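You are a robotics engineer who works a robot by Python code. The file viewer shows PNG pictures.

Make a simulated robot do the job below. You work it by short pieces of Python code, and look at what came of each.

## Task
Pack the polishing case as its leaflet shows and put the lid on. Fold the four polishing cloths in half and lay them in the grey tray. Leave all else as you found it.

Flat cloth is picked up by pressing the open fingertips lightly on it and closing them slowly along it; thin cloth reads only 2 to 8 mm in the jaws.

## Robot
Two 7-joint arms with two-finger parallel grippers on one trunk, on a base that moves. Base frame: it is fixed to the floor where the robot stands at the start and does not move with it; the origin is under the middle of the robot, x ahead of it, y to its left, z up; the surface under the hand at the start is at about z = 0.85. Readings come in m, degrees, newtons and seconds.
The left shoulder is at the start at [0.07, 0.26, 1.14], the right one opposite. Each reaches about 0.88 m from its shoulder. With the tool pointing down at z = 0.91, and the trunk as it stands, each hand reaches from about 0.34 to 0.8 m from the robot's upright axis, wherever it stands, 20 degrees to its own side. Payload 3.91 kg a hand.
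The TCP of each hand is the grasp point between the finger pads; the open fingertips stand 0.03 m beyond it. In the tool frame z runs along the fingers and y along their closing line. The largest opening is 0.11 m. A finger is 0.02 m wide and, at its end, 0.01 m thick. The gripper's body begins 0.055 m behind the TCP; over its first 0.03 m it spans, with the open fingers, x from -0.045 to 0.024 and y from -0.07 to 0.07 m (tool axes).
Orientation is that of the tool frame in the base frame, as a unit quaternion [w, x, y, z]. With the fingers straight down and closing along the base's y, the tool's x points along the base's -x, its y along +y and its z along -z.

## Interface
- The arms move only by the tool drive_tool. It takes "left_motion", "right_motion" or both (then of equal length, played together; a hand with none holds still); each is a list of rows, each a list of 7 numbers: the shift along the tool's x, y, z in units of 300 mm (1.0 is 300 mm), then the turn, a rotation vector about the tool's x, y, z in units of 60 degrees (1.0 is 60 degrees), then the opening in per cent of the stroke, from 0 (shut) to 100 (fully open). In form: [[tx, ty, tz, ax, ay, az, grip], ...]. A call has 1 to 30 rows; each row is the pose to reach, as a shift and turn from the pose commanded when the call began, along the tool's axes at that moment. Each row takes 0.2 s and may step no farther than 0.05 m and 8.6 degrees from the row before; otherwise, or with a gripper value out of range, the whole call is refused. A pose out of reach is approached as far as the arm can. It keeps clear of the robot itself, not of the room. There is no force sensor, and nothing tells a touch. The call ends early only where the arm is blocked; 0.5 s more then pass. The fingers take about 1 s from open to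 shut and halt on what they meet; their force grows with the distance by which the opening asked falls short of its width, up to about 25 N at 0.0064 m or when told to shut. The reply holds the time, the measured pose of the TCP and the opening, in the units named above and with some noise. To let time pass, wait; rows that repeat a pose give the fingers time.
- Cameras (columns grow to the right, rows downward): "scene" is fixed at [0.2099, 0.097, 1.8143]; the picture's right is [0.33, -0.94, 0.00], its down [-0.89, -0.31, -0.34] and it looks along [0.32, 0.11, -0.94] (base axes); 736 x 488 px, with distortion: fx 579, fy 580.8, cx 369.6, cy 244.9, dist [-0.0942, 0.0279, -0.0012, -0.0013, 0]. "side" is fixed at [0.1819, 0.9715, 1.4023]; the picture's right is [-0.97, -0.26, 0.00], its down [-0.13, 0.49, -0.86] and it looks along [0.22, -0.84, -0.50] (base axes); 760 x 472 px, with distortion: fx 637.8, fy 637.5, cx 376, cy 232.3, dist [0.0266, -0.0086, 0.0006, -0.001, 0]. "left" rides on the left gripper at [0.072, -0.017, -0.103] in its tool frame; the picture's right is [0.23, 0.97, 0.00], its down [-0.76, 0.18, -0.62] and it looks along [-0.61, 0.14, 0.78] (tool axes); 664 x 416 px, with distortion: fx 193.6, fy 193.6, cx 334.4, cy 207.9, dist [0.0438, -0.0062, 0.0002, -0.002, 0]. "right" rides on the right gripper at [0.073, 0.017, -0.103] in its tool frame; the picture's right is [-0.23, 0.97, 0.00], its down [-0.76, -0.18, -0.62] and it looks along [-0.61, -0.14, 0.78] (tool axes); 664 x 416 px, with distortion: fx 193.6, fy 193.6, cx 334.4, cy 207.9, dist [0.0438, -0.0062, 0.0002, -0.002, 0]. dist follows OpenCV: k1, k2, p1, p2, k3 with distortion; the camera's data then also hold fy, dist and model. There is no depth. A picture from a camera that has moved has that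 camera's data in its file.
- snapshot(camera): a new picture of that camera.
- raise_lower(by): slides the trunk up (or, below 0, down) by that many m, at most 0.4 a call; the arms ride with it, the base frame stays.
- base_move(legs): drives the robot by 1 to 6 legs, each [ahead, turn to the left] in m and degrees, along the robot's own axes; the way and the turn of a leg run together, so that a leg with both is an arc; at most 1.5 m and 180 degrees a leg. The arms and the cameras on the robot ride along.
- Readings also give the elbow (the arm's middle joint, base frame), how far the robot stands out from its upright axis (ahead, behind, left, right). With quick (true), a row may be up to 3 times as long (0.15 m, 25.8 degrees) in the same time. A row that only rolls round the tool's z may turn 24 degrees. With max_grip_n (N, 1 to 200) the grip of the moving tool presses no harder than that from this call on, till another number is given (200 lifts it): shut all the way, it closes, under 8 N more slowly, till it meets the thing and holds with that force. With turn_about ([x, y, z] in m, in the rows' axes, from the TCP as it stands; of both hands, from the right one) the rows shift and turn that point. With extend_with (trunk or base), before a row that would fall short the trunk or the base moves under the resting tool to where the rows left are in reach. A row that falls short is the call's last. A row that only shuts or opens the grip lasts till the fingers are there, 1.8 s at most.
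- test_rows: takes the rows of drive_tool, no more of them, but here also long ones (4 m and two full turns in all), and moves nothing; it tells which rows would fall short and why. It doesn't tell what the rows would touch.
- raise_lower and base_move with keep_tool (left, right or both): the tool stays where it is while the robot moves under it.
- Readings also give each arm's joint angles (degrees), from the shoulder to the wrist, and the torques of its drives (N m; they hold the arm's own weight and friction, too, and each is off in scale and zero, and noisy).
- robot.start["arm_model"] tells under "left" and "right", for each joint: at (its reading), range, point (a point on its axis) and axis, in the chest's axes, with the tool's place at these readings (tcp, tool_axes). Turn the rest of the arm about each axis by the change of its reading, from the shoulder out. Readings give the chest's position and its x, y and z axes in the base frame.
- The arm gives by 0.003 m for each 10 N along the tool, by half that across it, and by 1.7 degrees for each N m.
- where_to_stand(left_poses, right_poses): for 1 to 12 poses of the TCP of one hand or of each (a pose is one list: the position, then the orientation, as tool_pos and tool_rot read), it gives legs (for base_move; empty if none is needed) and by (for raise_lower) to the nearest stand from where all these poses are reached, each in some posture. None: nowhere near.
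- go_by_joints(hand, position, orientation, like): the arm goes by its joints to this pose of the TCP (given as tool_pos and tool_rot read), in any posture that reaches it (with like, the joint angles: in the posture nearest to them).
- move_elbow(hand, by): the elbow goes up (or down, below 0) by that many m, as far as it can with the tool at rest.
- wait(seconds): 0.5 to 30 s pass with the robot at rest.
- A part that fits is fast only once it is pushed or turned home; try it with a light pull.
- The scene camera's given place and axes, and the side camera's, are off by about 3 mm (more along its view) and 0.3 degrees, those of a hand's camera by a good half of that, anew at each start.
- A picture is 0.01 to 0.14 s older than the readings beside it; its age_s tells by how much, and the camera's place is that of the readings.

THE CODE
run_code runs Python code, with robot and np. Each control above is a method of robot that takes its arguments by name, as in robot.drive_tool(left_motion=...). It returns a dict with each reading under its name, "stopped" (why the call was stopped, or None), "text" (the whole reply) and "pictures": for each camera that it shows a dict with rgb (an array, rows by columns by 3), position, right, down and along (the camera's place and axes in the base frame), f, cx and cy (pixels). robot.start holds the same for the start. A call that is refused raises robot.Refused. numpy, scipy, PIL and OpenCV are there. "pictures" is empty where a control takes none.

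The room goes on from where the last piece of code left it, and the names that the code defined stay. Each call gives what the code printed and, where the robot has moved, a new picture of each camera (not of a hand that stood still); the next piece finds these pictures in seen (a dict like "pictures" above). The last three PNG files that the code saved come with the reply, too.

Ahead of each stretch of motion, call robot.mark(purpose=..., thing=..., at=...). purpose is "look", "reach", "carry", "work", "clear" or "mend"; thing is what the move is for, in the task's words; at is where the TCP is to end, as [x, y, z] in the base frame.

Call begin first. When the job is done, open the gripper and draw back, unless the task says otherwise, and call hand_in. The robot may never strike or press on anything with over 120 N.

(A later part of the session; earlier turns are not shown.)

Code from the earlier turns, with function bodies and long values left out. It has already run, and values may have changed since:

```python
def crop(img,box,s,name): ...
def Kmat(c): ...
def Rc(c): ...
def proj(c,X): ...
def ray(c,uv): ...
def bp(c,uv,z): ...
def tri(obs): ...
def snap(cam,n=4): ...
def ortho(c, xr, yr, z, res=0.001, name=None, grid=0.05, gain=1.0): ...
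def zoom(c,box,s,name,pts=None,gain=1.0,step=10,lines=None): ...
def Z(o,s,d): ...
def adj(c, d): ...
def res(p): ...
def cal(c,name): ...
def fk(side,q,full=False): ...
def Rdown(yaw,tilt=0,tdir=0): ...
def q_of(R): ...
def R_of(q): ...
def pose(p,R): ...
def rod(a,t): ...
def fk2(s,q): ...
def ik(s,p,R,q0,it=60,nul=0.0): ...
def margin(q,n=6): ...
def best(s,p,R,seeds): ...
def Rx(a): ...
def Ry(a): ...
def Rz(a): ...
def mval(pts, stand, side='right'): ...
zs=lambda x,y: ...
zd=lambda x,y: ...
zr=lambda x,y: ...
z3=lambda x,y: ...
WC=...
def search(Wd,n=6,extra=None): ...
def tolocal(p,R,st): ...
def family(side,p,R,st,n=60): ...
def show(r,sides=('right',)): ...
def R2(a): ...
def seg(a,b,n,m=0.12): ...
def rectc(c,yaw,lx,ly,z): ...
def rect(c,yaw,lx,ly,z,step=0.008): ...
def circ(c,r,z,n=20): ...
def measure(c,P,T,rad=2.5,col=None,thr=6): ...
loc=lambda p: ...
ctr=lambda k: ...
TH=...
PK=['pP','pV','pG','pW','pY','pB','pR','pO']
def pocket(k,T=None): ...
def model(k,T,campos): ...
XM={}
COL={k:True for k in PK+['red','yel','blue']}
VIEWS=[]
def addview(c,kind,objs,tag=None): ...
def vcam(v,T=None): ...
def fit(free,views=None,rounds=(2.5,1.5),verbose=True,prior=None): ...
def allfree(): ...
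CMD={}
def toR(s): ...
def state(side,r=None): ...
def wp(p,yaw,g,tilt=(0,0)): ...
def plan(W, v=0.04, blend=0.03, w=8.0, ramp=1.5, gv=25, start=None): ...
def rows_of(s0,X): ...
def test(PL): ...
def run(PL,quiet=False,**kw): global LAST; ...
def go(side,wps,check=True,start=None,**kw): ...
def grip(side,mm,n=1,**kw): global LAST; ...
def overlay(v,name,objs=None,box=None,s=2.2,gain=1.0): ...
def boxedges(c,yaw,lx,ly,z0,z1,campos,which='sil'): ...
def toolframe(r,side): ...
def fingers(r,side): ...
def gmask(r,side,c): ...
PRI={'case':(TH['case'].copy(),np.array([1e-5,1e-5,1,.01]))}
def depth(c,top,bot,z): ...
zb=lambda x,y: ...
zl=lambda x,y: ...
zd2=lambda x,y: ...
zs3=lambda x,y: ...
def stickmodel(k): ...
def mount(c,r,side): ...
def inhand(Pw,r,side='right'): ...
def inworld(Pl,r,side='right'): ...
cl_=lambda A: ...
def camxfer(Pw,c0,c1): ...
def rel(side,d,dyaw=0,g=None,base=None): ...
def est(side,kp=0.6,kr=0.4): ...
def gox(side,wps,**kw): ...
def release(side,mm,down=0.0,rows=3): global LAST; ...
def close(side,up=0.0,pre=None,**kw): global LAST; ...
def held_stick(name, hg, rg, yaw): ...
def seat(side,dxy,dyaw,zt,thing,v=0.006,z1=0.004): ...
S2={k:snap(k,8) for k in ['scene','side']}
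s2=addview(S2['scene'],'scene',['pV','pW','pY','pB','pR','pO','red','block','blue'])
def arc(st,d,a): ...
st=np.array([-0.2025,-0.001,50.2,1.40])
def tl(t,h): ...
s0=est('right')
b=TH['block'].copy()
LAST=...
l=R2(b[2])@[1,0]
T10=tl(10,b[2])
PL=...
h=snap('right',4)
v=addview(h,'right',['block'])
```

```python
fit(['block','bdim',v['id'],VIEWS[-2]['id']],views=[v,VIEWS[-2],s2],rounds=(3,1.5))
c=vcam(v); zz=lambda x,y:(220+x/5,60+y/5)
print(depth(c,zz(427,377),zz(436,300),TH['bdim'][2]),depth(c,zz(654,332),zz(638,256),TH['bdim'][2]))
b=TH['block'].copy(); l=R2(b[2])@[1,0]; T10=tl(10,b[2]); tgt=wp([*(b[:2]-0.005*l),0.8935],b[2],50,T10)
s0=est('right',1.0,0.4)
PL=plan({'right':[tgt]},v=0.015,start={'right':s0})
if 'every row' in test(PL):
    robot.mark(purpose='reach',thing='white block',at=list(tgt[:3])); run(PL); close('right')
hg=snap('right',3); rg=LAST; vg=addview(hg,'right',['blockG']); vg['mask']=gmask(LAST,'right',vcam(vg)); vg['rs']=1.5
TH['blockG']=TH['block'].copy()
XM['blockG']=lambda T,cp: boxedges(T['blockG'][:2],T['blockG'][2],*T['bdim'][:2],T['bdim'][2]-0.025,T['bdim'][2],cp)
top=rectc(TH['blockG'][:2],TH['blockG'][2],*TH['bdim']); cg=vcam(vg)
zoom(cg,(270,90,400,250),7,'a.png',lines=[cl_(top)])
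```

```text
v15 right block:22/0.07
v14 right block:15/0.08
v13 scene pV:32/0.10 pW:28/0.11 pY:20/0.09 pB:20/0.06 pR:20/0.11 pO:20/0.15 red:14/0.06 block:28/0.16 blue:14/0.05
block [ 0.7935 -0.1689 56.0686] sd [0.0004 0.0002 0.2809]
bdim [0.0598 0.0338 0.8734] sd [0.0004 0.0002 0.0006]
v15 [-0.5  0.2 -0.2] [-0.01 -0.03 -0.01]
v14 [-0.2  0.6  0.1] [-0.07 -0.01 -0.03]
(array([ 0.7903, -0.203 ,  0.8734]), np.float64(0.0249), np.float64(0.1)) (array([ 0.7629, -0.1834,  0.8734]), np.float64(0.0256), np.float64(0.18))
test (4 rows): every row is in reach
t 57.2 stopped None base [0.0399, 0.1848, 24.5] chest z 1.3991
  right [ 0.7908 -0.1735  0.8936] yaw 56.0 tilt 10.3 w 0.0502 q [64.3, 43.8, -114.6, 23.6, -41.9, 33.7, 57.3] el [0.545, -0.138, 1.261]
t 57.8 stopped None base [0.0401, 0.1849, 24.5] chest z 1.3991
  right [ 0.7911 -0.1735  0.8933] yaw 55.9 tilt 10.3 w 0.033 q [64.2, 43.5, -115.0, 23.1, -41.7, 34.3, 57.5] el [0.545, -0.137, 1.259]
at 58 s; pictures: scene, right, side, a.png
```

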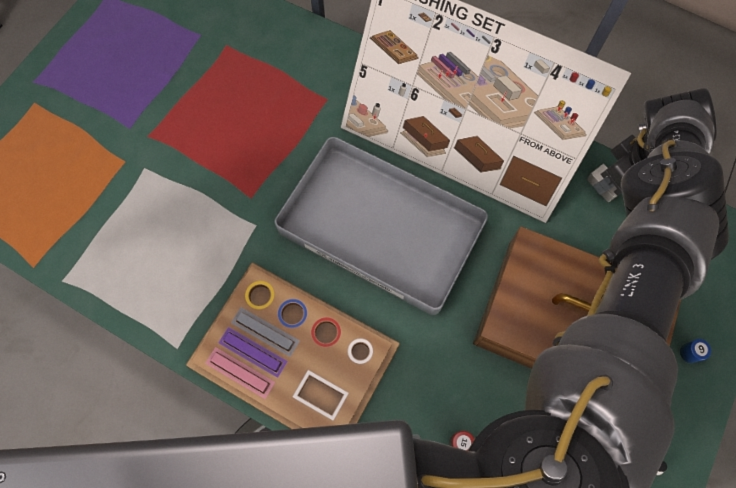

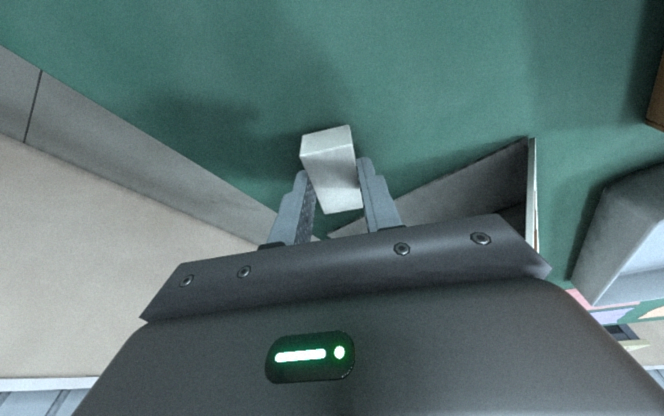

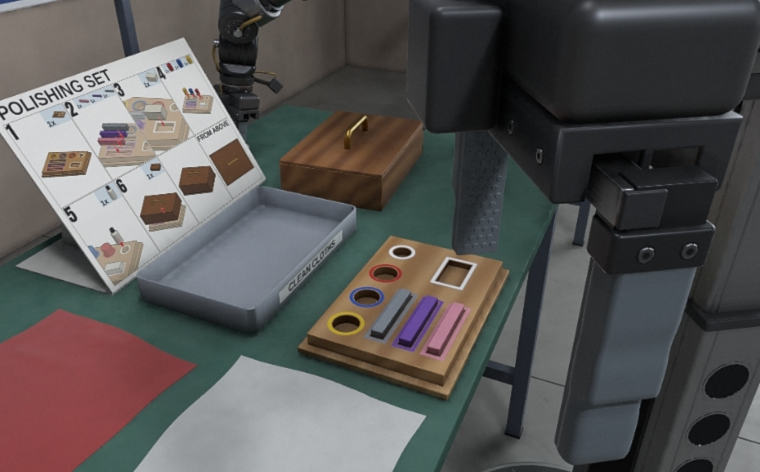

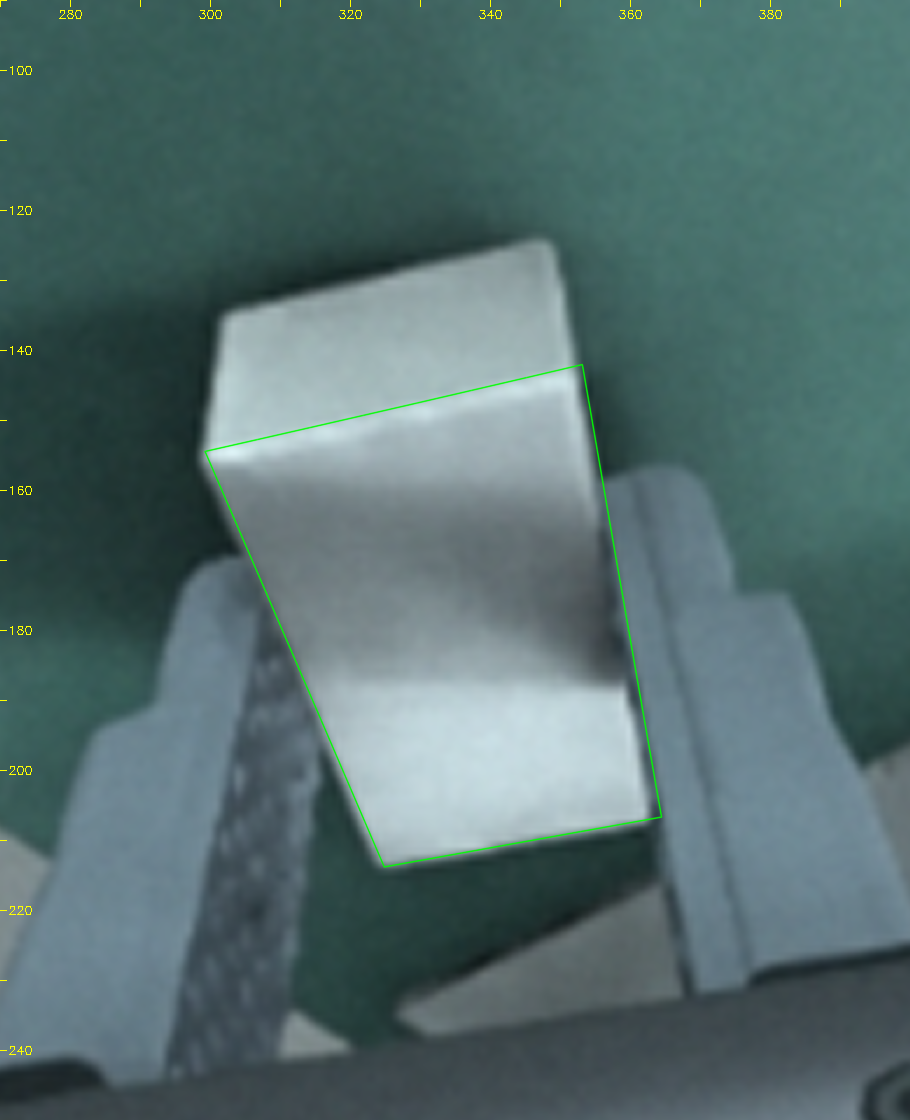

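```python
fit(['blockG'],views=[vg],rounds=(2.5,1.5))
top=rectc(TH['blockG'][:2],TH['blockG'][2],*TH['bdim'])
st=np.array([0.04,0.185,24.5,1.40]); WD={**WC,'wp':(0.267,0.192,0.915),'wpU':(0.267,0.192,0.97)}
for d,a in [(-0.31,25),(-0.3,20),(-0.3,15),(-0.28,15),(-0.28,20),(-0.3,25),(-0.33,25)]:
    s=arc(st,d,a); print(d,a,s.round(3),dict(zip(WD,mval(np.array(list(WD.values())),s).round().astype(int).tolist())))
s0=est('right')
PL=plan({'right':[wp([*(s0[:2]-0.02*l),0.95],s0[3],0,T10),wp([0.73,-0.19,1.01],s0[3],0,T10),wp([0.66,-0.15,1.03],s0[3],0,T10)]},v=[0.025,0.04,0.04],blend=[0.025,0.04,0],start={'right':s0})
if 'every row' in test(PL):
    robot.mark(purpose='carry',thing='white block',at=[*pocket('pW'),0.914]); run(PL)
    LAST=robot.base_move(legs=[[-0.31,24]]); CMD.clear(); show(LAST,('right',))
```

```text
v16 right blockG:14/0.22
blockG [ 0.7943 -0.1688 56.335 ] sd [0.0002 0.0002 0.4634]
-0.31 25 [-0.206 -0.    49.5    1.4  ] {'red': 26, 'redU': 16, 'yel': 21, 'yelU': 11, 'blue': 51, 'blueU': 48, 'bottle': 44, 'botU': 34, 'lid': 29, 'lidU': 28, 'ypock': 27, 'ypU': 23, 'bp': 25, 'case': 21, 'wp': 25, 'wpU': 24}
-0.3 20 [-0.206  0.016 44.5    1.4  ] {'red': 27, 'redU': 18, 'yel': 22, 'yelU': 12, 'blue': 45, 'blueU': 38, 'bottle': 45, 'botU': 36, 'lid': 29, 'lidU': 25, 'ypock': 23, 'ypU': 23, 'bp': 23, 'case': 21, 'wp': 27, 'wpU': 22}
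-0.3 15 [-0.214  0.026 39.5    1.4  ] {'red': 29, 'redU': 21, 'yel': 24, 'yelU': 14, 'blue': 37, 'blueU': 33, 'bottle': 48, 'botU': 39, 'lid': 27, 'lidU': 24, 'ypock': 18, 'ypU': 20, 'bp': 24, 'case': 24, 'wp': 26, 'wpU': 24}
-0.28 15 [-0.197  0.037 39.5    1.4  ] {'red': 27, 'redU': 18, 'yel': 23, 'yelU': 13, 'blue': 40, 'blueU': 34, 'bottle': 46, 'botU': 37, 'lid': 27, 'lidU': 24, 'ypock': 20, 'ypU': 22, 'bp': 25, 'case': 24, 'wp': 26, 'wpU': 24}
-0.28 20 [-0.19   0.027 44.5    1.4  ] {'red': 25, 'redU': 15, 'yel': 20, 'yelU': 10, 'blue': 47, 'blueU': 41, 'bottle': 44, 'botU': 34, 'lid': 29, 'lidU': 26, 'ypock': 25, 'ypU': 24, 'bp': 24, 'case': 22, 'wp': 24, 'wpU': 23}
-0.3 25 [-0.198  0.006 49.5    1.4  ] {'red': 25, 'redU': 15, 'yel': 20, 'yelU': 10, 'blue': 52, 'blueU': 52, 'bottle': 43, 'botU': 34, 'lid': 30, 'lidU': 30, 'ypock': 27, 'ypU': 24, 'bp': 25, 'case': 21, 'wp': 25, 'wpU': 24}
-0.33 25 [-0.221 -0.012 49.5    1.4  ] {'red': 28, 'redU': 19, 'yel': 23, 'yelU': 13, 'blue': 45, 'blueU': 43, 'bottle': 45, 'botU': 35, 'lid': 30, 'lidU': 26, 'ypock': 26, 'ypU': 22, 'bp': 24, 'case': 22, 'wp': 27, 'wpU': 25}
test (8 rows): every row is in reach
t 59.9 stopped None base [0.0401, 0.1849, 24.5] chest z 1.3991
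  right [ 0.6601 -0.1507  1.0298] yaw 56.1 tilt 10.2 w 0.033 q [77.6, 78.7, -97.7, 95.9, -60.6, -1.8, 74.4] el [0.452, -0.316, 1.373]
t 62.7 stopped None base [-0.2089, -0.0015, 47.6] chest z 1.3991
  right [ 0.4916 -0.0579  1.0296] yaw 79.4 tilt 10.2 w 0.033 q [77.6, 78.7, -97.6, 96.0, -60.6, -1.9, 74.4] el [0.367, -0.292, 1.373]
at 63 s; pictures: scene, right, left, side
```

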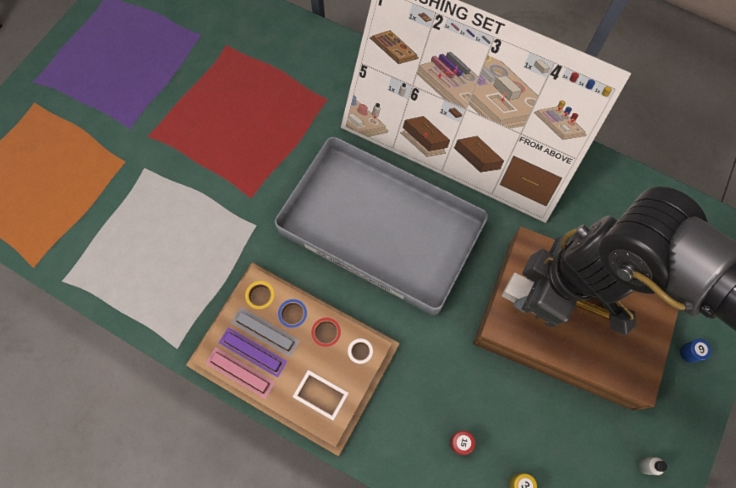

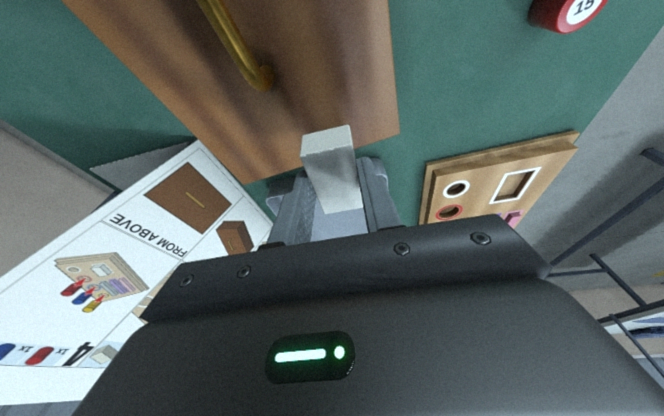

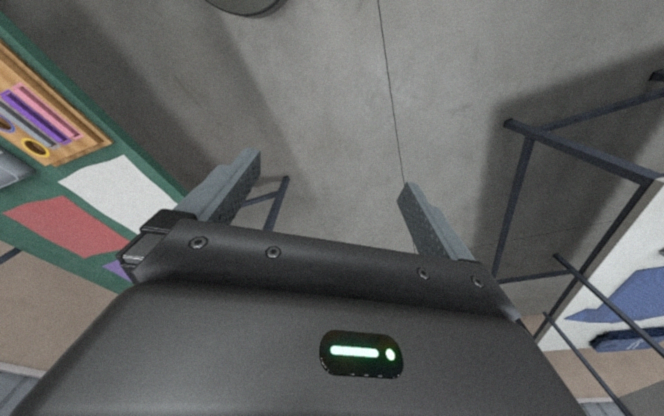

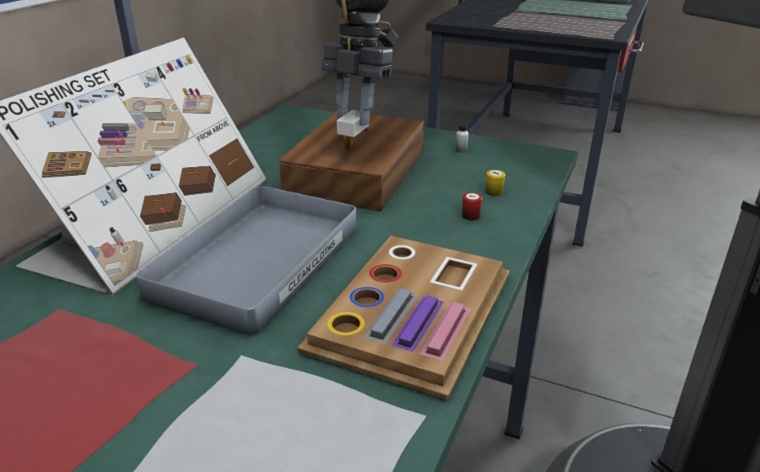

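```python
HLID1=snap('right',4); rLID1=LAST
pk=pocket('pW'); yw=TH['case'][2]+90; gy=state('right',rg)[3]
off=R2(yw-gy)@(top.mean(0)[:2]-np.array(rg['right_tool_pos'][:2])); print(off)
T10=tl(10.2,yw); tp=pk-off
PL=plan({'right':[wp([*tp,0.965],yw,0,T10),wp([*tp,0.932],yw,0,T10)]},v=[0.042,0.018],blend=0.02)
if 'every row' in test(PL):
    robot.mark(purpose='carry',thing='white block',at=[*tp,0.913]); run(PL)
h=snap('right',4); v=addview(h,'right',['pO','pR','pB']); v['mask']=gmask(LAST,'right',vcam(v))
fit([v['id']],views=[v],rounds=(2.5,1.5))
Wd=camxfer(top,cg,vcam(v)); d=Wd[0]-Wd[1]+Wd[3]-Wd[2]; print(Wd,Wd.mean(0),pk,'yaw',np.degrees(np.arctan2(d[1],d[0])))
zoom(vcam(v),(260,70,420,240),6,'a.png',lines=[cl_(Wd),cl_(rectc(pk,TH['case'][2],0.0365,0.063,TH['case'][3]))],gain=1.0)
zoom(adj(snap('side',4),TH['c_side']),(410,220,500,310),10,'b.png',lines=[cl_(Wd),cl_(Wd-[0,0,.025])],gain=1.2)
```

```text
[0.001  0.0056]
test (11 rows): every row is in reach
t 65.1 stopped None base [-0.2089, -0.0015, 47.6] chest z 1.3989
  right [0.2666 0.1853 0.9319] yaw 80.3 tilt 10.3 w 0.033 q [67.3, 38.5, -100.2, 105.6, -60.5, -28.4, 117.6] el [0.38, -0.051, 1.272]
v17 right pO:20/0.13 pR:12/0.10
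v17 [-0.   0.  -0.6] [-0.02 -0.03  0.  ]
[[0.2555 0.2225 0.9127]
 [0.2459 0.1635 0.9126]
 [0.2792 0.1581 0.9123]
 [0.2888 0.2171 0.9124]] [0.2674 0.1903 0.9125] [0.2675 0.1918] yaw 80.74362546768627
at 65 s; pictures: scene, right, side, a.png, b.png
```

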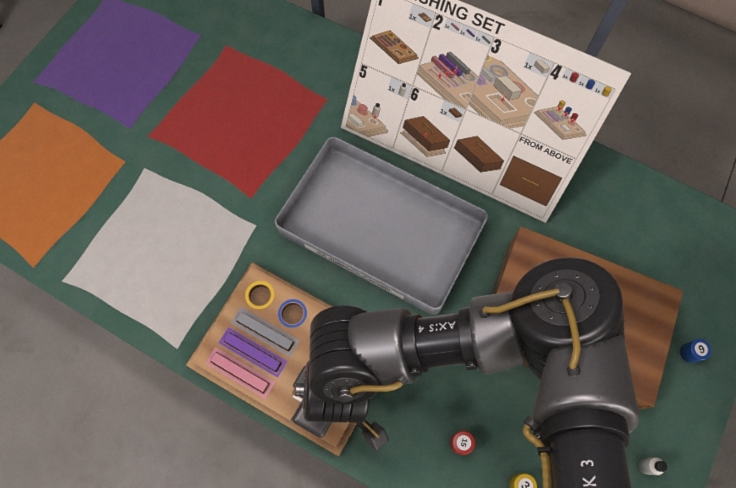

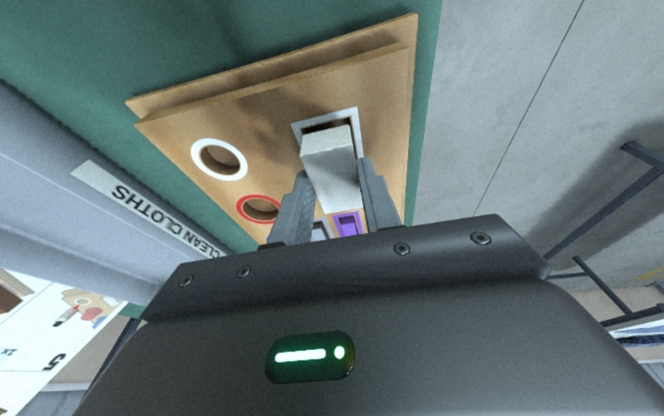

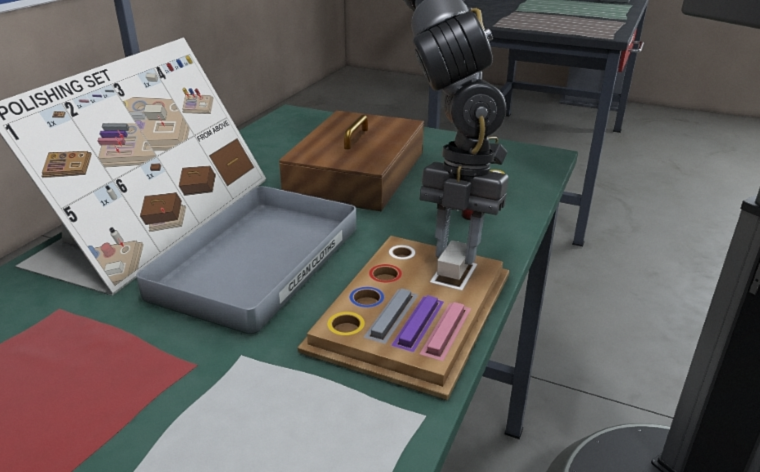

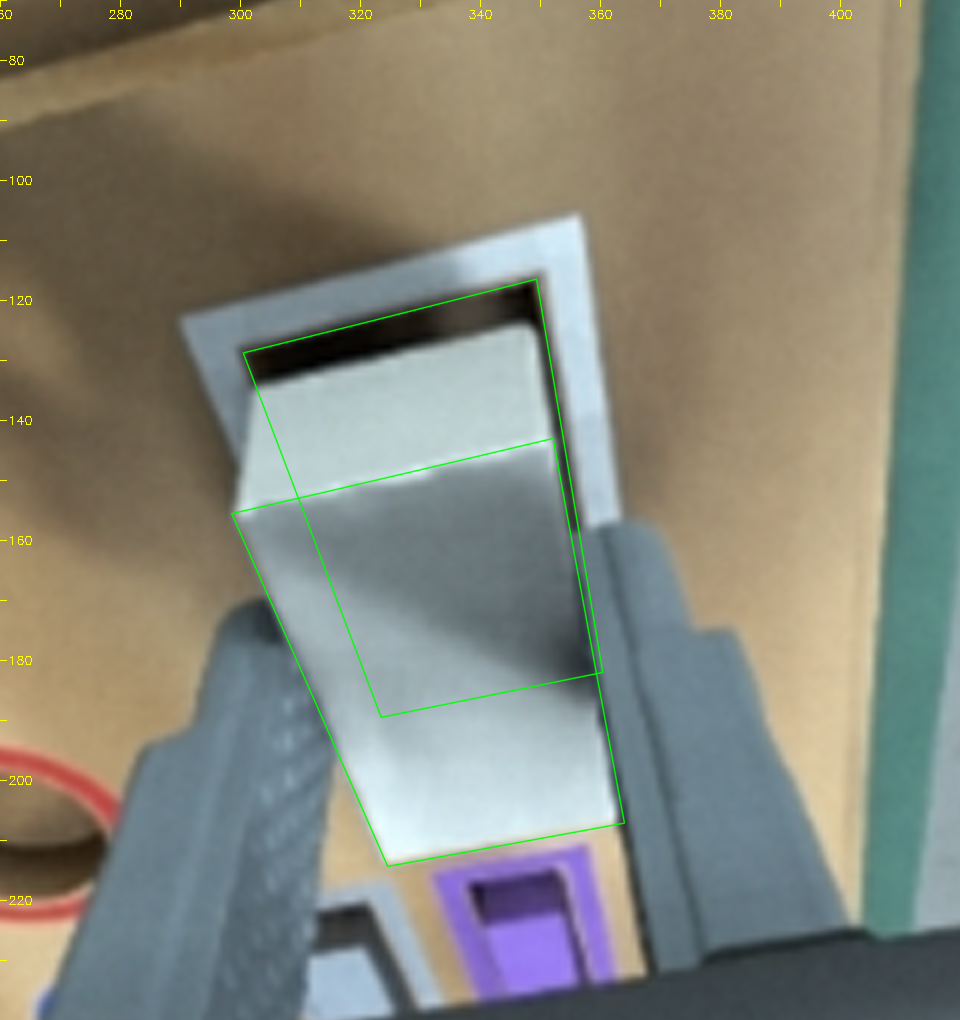

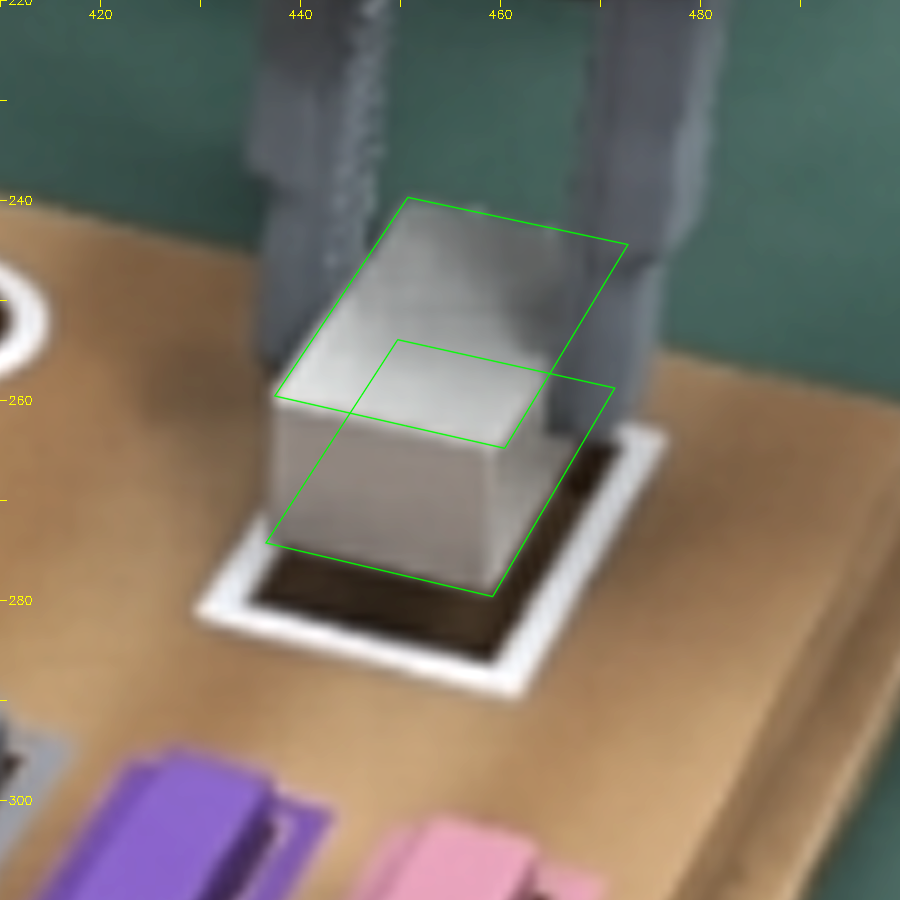

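```python
print('torques',LAST['right_joint torques'])
seat('right',pk-Wd.mean(0)[:2],-0.3,0.9127,'white block')
h=snap('right',3); c=adj(h,TH['c_right']); W2=camxfer(top,cg,c); print(W2.mean(0),pk)
zoom(c,(270,90,400,250),5,'a.png',lines=[cl_(W2)])
zoom(adj(snap('side',4),TH['c_side']),(410,220,500,310),9,'b.png',gain=1.2)
# pot and bottle sizes from the earlier views
c2=vcam(VIEWS[2])
def cyl(c,r,z0,z1): return [cl_(circ(c,r,z0,24)[0]),cl_(circ(c,r,z1,24)[0])]
TH['bot']=tri([(adj(S2['scene'],TH['c_scene']),zs(688,1174)),(c2,(400+436/7,100+177/7)),(vcam(VIEWS[4]),zr(93,797))])[0]; print(TH['bot'])
zoom(vcam(VIEWS[6]),(60,180,300,350),6,'c.png',lines=cyl(TH['red'],0.0165,0.848,0.888)+cyl(TH['yel'],0.0165,0.848,0.888)+cyl(TH['bot'],0.0125,0.848,0.893)+cyl(TH['bot'],0.007,0.896,TH['bot'][2]))
```

```text
torques [25.56, 3.0, 6.79, 1.77, 0.17, -0.33, 0.03]
t 66.4 stopped None base [-0.2089, -0.0015, 47.6] chest z 1.399
  right [0.2671 0.1876 0.9134] yaw 79.8 tilt 10.3 w 0.033 q [65.2, 37.7, -100.4, 102.5, -58.1, -29.1, 115.1] el [0.375, -0.0491, 1.26]
torques [25.08, 2.33, 6.04, 1.65, -0.1, -0.16, 0.09]
[0.268  0.1927 0.8936] [0.2675 0.1918]
[ 0.3312 -0.3376  0.9035]
at 66 s; pictures: scene, right, side, a.png, b.png, c.png
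```

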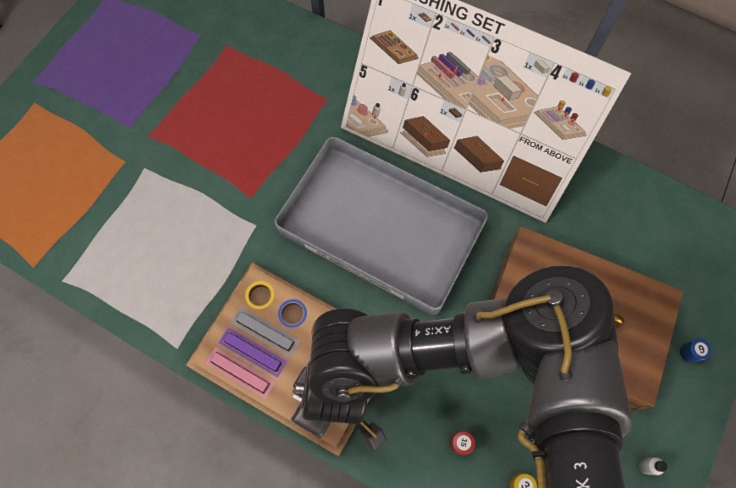

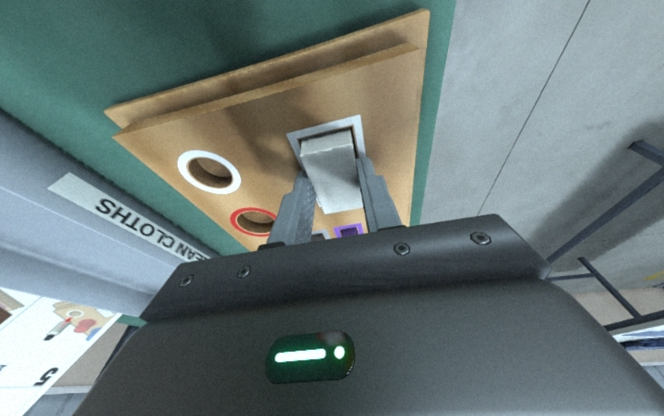

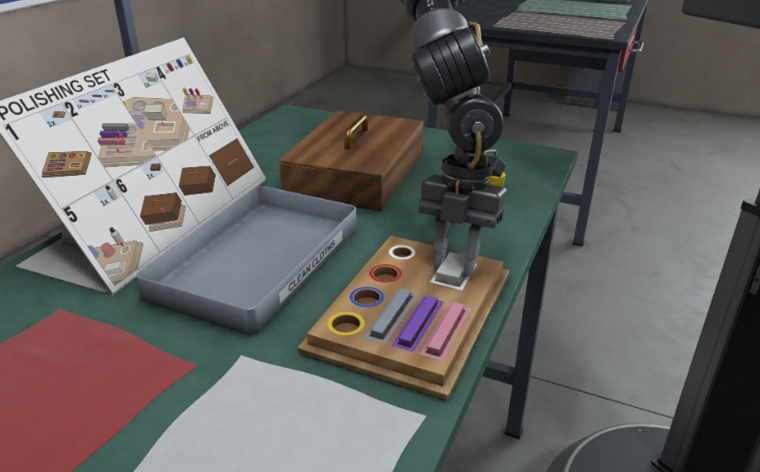

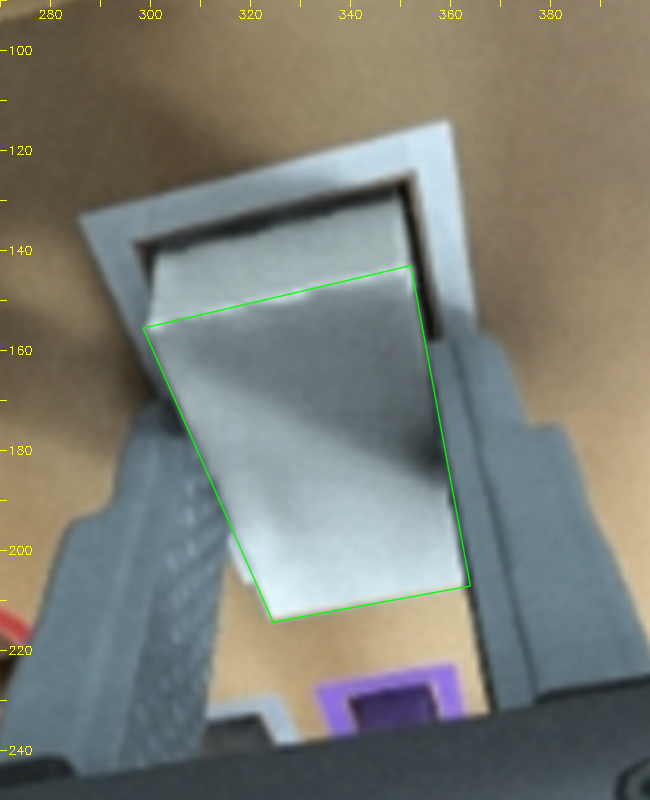

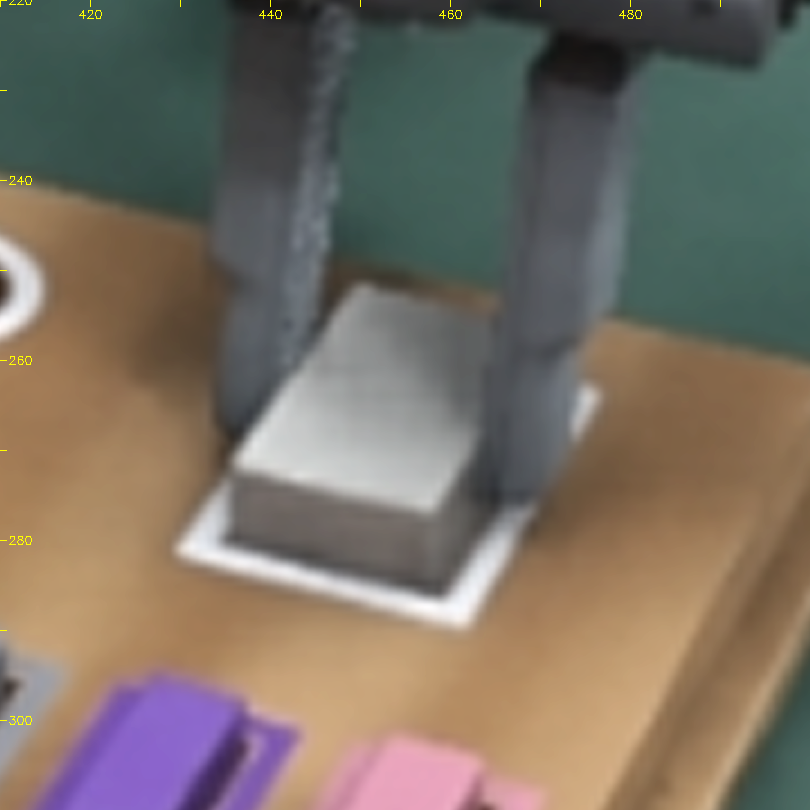

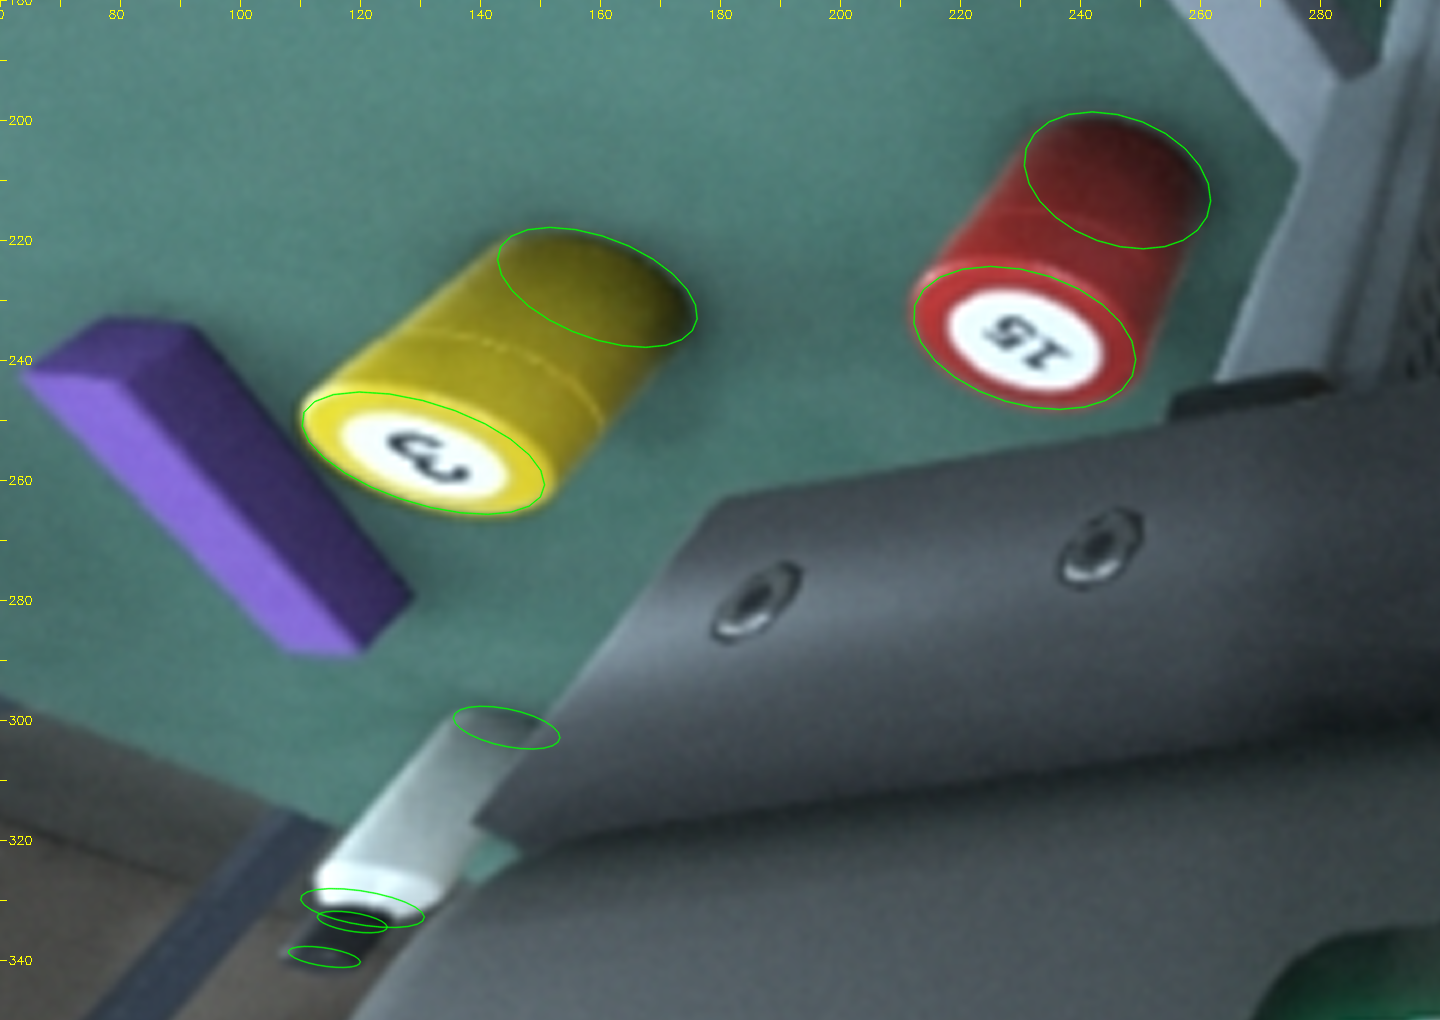

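```python
s0=est('right')
robot.mark(purpose='clear',thing='white block',at=[s0[0],s0[1],0.955])
release('right',48)
def reach_pot(name,thing,yaw=80.3,zg=0.897,zup=0.955,via=None,g=52,pos=None):
    s0=est('right'); p=TH[name][:2] if pos is None else pos; yaw=yaw+360*np.round((s0[3]-yaw)/360)
    W=[wp([s0[0],s0[1],zup],s0[3],s0[6],s0[4:6])]+[wp(q,yaw,g) for q in (via or [])]+[wp([*p,zup],yaw,g),wp([*p,zg],yaw,g)]
    n=len(W); PL=plan({'right':W},v=[0.03]+[0.045]*(n-2)+[0.025],blend=[0.02]+[0.05]*(n-3)+[0.02,0],start={'right':s0})
    assert 'every row' in test(PL)
    robot.mark(purpose='reach',thing=thing,at=[*p,zg]); run(PL)
reach_pot('red','red pot')
h=snap('right',3); c=adj(h,TH['c_right'])
zoom(c,(260,110,420,260),6,'a.png',lines=cyl(TH['red'],0.0168,0.848,0.888)+[cl_(circ(TH['red'],0.0113,0.888)[0])])
```

```text
t 66.9 stopped None base [-0.2088, -0.0015, 47.6] chest z 1.3989
  right [0.2662 0.1874 0.9132] yaw 80.0 tilt 10.3 w 0.048 q [65.1, 37.7, -100.4, 102.7, -58.2, -29.3, 115.3] el [0.375, -0.0491, 1.26]
test (10 rows): every row is in reach
t 69.4 stopped None base [-0.2089, -0.0015, 47.6] chest z 1.3988
  right [ 0.2717 -0.0423  0.8976] yaw 80.3 tilt 0.2 w 0.0519 q [57.7, 63.1, -107.0, 118.7, -53.3, -33.4, 104.0] el [0.378, -0.22, 1.286]
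at 69 s; pictures: scene, right, side, a.png
```

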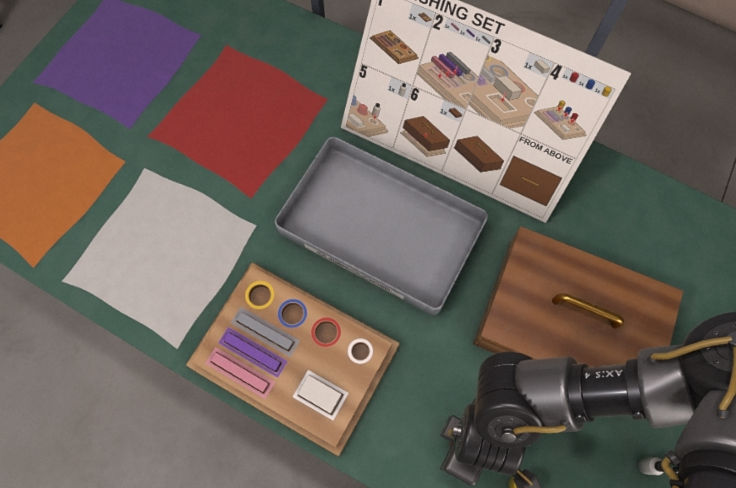

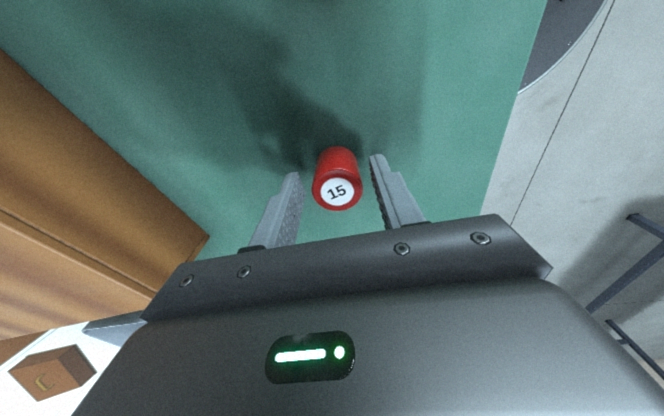

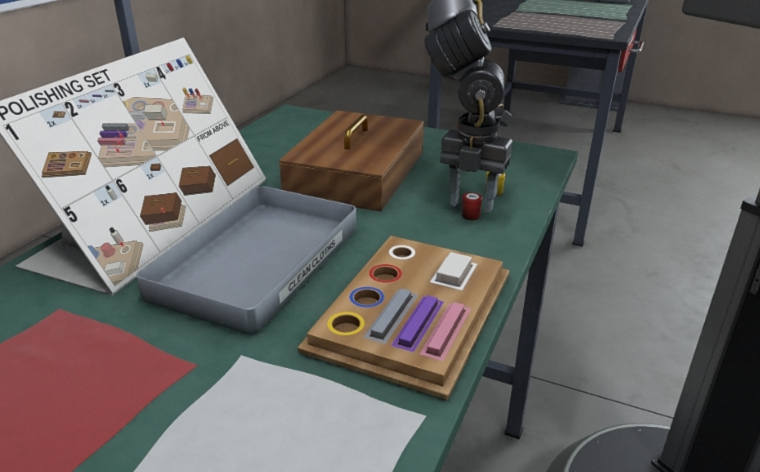

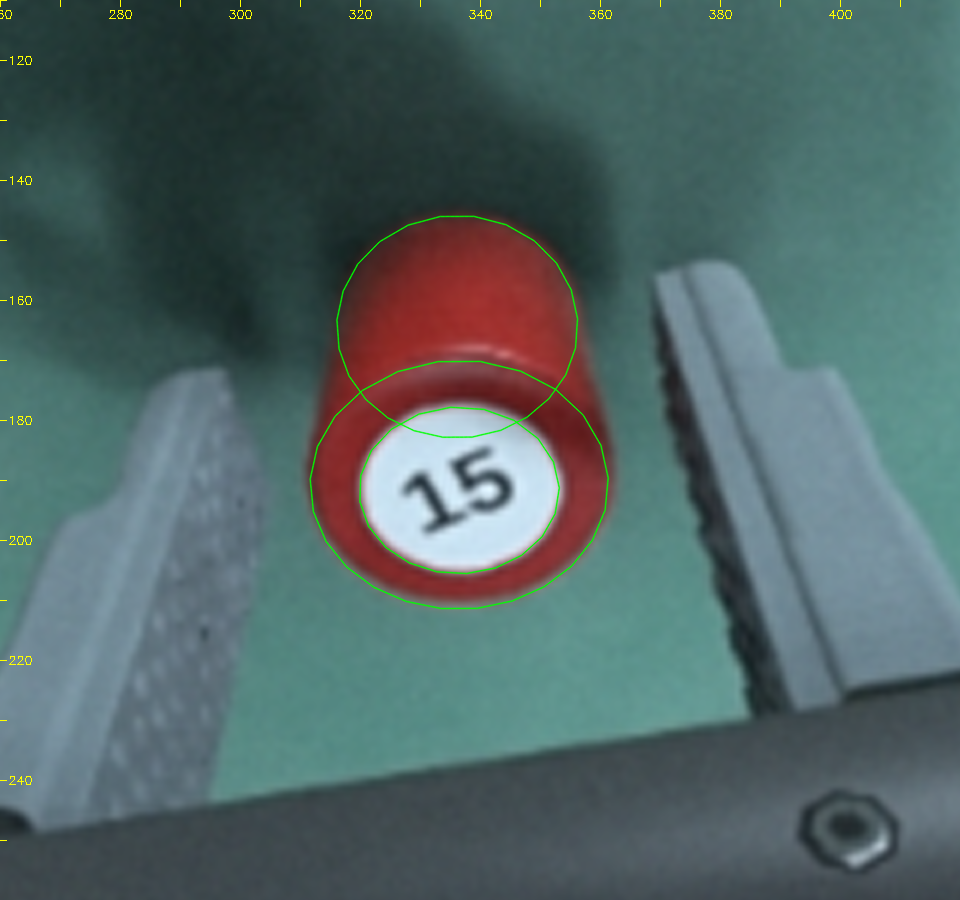

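```python
TH['potG']=np.zeros(2); XM['potG']=lambda T,cp: circ(T['potG'],*T['pdim'],20); COL['potG']=True
def take_pot(name):
    global hg,rg,cg,top
    close('right'); assert 0.030<LAST['right_width']<0.038
    hg=snap('right',3); rg=LAST; TH['potG']=np.array(TH[name][:2]); vg=dict(c=hg,kind='right',objs=['potG'],id='v999'); TH['v999']=np.zeros(6)
    fit(['potG'],views=[vg],rounds=(3,1.5)); cg=vcam(vg); top=np.array([[*TH['potG'],TH['pdim'][1]],[*TH['potG'],TH['pdim'][1]-0.040]])
def carry_pot(pn,thing,objs,zup=0.962,via=None,zh=0.936,yaw=80.3):
    global v,Wd,pk
    pk=pocket(pn); s0=est('right'); gy=state('right',rg)[3]; yaw=yaw+360*np.round((s0[3]-yaw)/360)
    tp=pk-R2(yaw-gy)@(top[0,:2]-np.array(rg['right_tool_pos'][:2]))
    W=[wp([s0[0],s0[1],zup],s0[3],0)]+[wp(q,yaw,0) for q in (via or [])]+[wp([*tp,zup],yaw,0),wp([*tp,zh],yaw,0)]
    n=len(W); PL=plan({'right':W},v=[0.03]+[0.045]*(n-2)+[0.015],blend=[0.02]+[0.05]*(n-3)+[0.015,0],start={'right':s0})
    assert 'every row' in test(PL)
    robot.mark(purpose='carry',thing=thing,at=[*tp,0.915]); run(PL)
    h=snap('right',4); v=addview(h,'right',objs); v['mask']=gmask(LAST,'right',vcam(v))
    fit([v['id']],views=[v],rounds=(2.5,1.5))
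    Wd=camxfer(top,cg,vcam(v)); print(Wd,pk,'torques',LAST['right_joint torques'])
    r_=0.017 if pn!='pO' else 0.0125
    zoom(vcam(v),(260,90,420,250),5,'a.png',lines=[cl_(circ(Wd[0],0.0113 if pn!='pO' else 0.007,Wd[0,2])[0]),cl_(circ(Wd[1],r_,Wd[1,2])[0]),cl_(circ(pk,TH['lay'][20 if pn!='pO' else 21],TH['case'][3])[0])])
take_pot('red')
carry_pot('pR','red pot',['pO','pB','pY'])
```

```text
t 70.3 stopped None base [-0.2089, -0.0015, 47.6] chest z 1.3988
  right [ 0.2717 -0.0417  0.8975] yaw 80.3 tilt 0.2 w 0.0332 q [57.7, 63.1, -107.0, 118.7, -53.4, -33.4, 104.1] el [0.378, -0.219, 1.286]
v999 right potG:20/0.11
potG [ 0.272  -0.0418] sd [0.0001 0.0001]
test (11 rows): every row is in reach
t 72.8 stopped None base [-0.2089, -0.0015, 47.6] chest z 1.3985
  right [0.3639 0.2193 0.9359] yaw 80.2 tilt 0.2 w 0.0332 q [73.3, 30.8, -101.2, 76.8, -67.7, -9.7, 103.0] el [0.372, 0.006, 1.295]
v18 right pO:20/0.27 pB:8/0.09
v18 [-0.   0.9 -0.3] [-0.03  0.   -0.02]
[[0.3645 0.2198 0.9274]
 [0.3646 0.2199 0.8874]] [0.3644 0.219 ] torques [31.08, 2.27, 6.73, 0.63, -0.19, -0.2, 0.01]
at 73 s; pictures: scene, right, side, a.png
```

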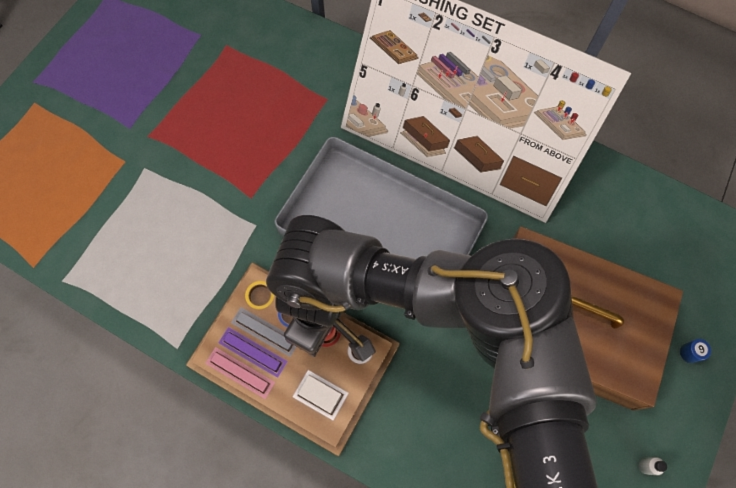

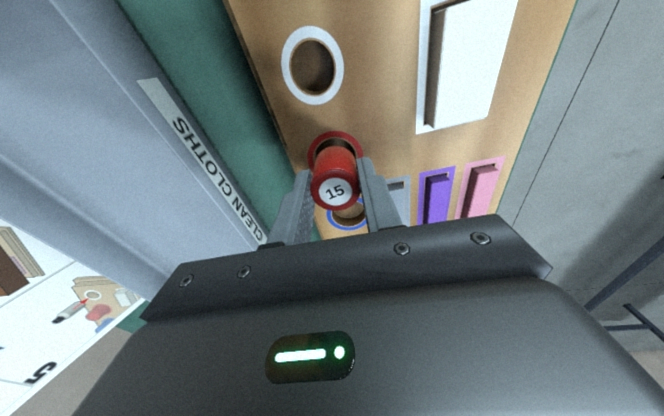

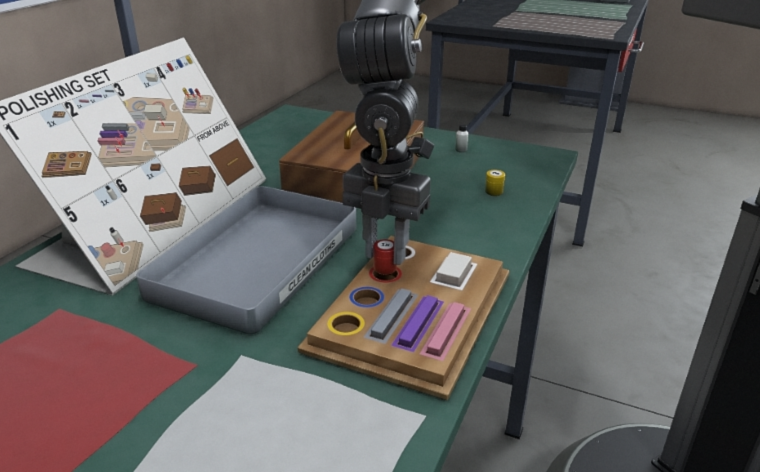

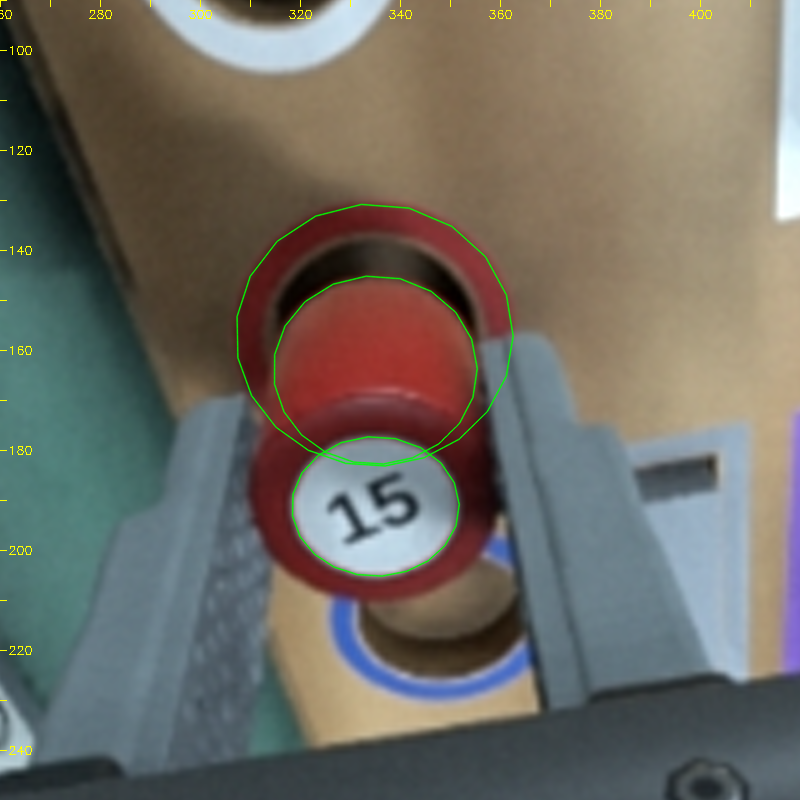

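```python
seat('right',pk-Wd[1,:2],0,0.9153,'red pot',v=0.007)
def seated_check(zt): 
    assert abs(LAST['right_tool_pos'][2]-zt)<0.0018, 'not down'
    c=adj(snap('right',2),TH['c_right']); print('held bottom',camxfer(top,cg,c)[1],pk)
seated_check(0.9153)
s0=est('right'); robot.mark(purpose='clear',thing='red pot',at=[s0[0],s0[1],0.96]); release('right',46)
s0=est('right'); p=TH['blue']; yaw=s0[3]
PL=plan({'right':[wp([s0[0],s0[1],0.965],yaw,46),wp([0.40,0.02,0.995],yaw,52),wp([0.46,-0.26,0.995],yaw,52),wp([*p,0.985],yaw,52),wp([*p,0.897],yaw,52)]},v=[0.03,0.045,0.045,0.04,0.025],blend=[0.02,0.06,0.06,0.025,0],start={'right':s0})
assert 'every row' in test(PL)
robot.mark(purpose='reach',thing='blue pot',at=[*p,0.897]); run(PL)
h=snap('right',3); c=adj(h,TH['c_right'])
zoom(c,(260,110,420,260),5,'a.png',lines=cyl(TH['blue'],0.0168,0.848,0.888)+[cl_(circ(TH['blue'],0.0113,0.888)[0])])
```

```text
t 74.1 stopped None base [-0.2089, -0.0015, 47.6] chest z 1.3985
  right [0.3634 0.2185 0.9152] yaw 80.2 tilt 0.2 w 0.0332 q [71.3, 29.9, -101.6, 74.1, -65.5, -10.1, 101.1] el [0.367, 0.008, 1.282]
torques [30.69, 1.93, 6.31, 0.44, -0.22, -0.2, 0.03]
held bottom [0.364  0.2185 0.8659] [0.3644 0.219 ]
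t 74.7 stopped None base [-0.2089, -0.0015, 47.6] chest z 1.3985
  right [0.3636 0.2178 0.9152] yaw 80.3 tilt 0.2 w 0.0462 q [71.2, 30.0, -101.6, 74.1, -65.5, -10.2, 101.1] el [0.367, 0.008, 1.282]
test (21 rows): every row is in reach
t 79.4 stopped None base [-0.2089, -0.0015, 47.6] chest z 1.3996
  right [ 0.5356 -0.3768  0.8971] yaw 80.3 tilt 0.3 w 0.0513 q [49.1, 77.8, -117.0, 48.6, -25.9, 30.0, 49.6] el [0.347, -0.313, 1.319]
at 79 s; pictures: scene, right, side, a.png
```

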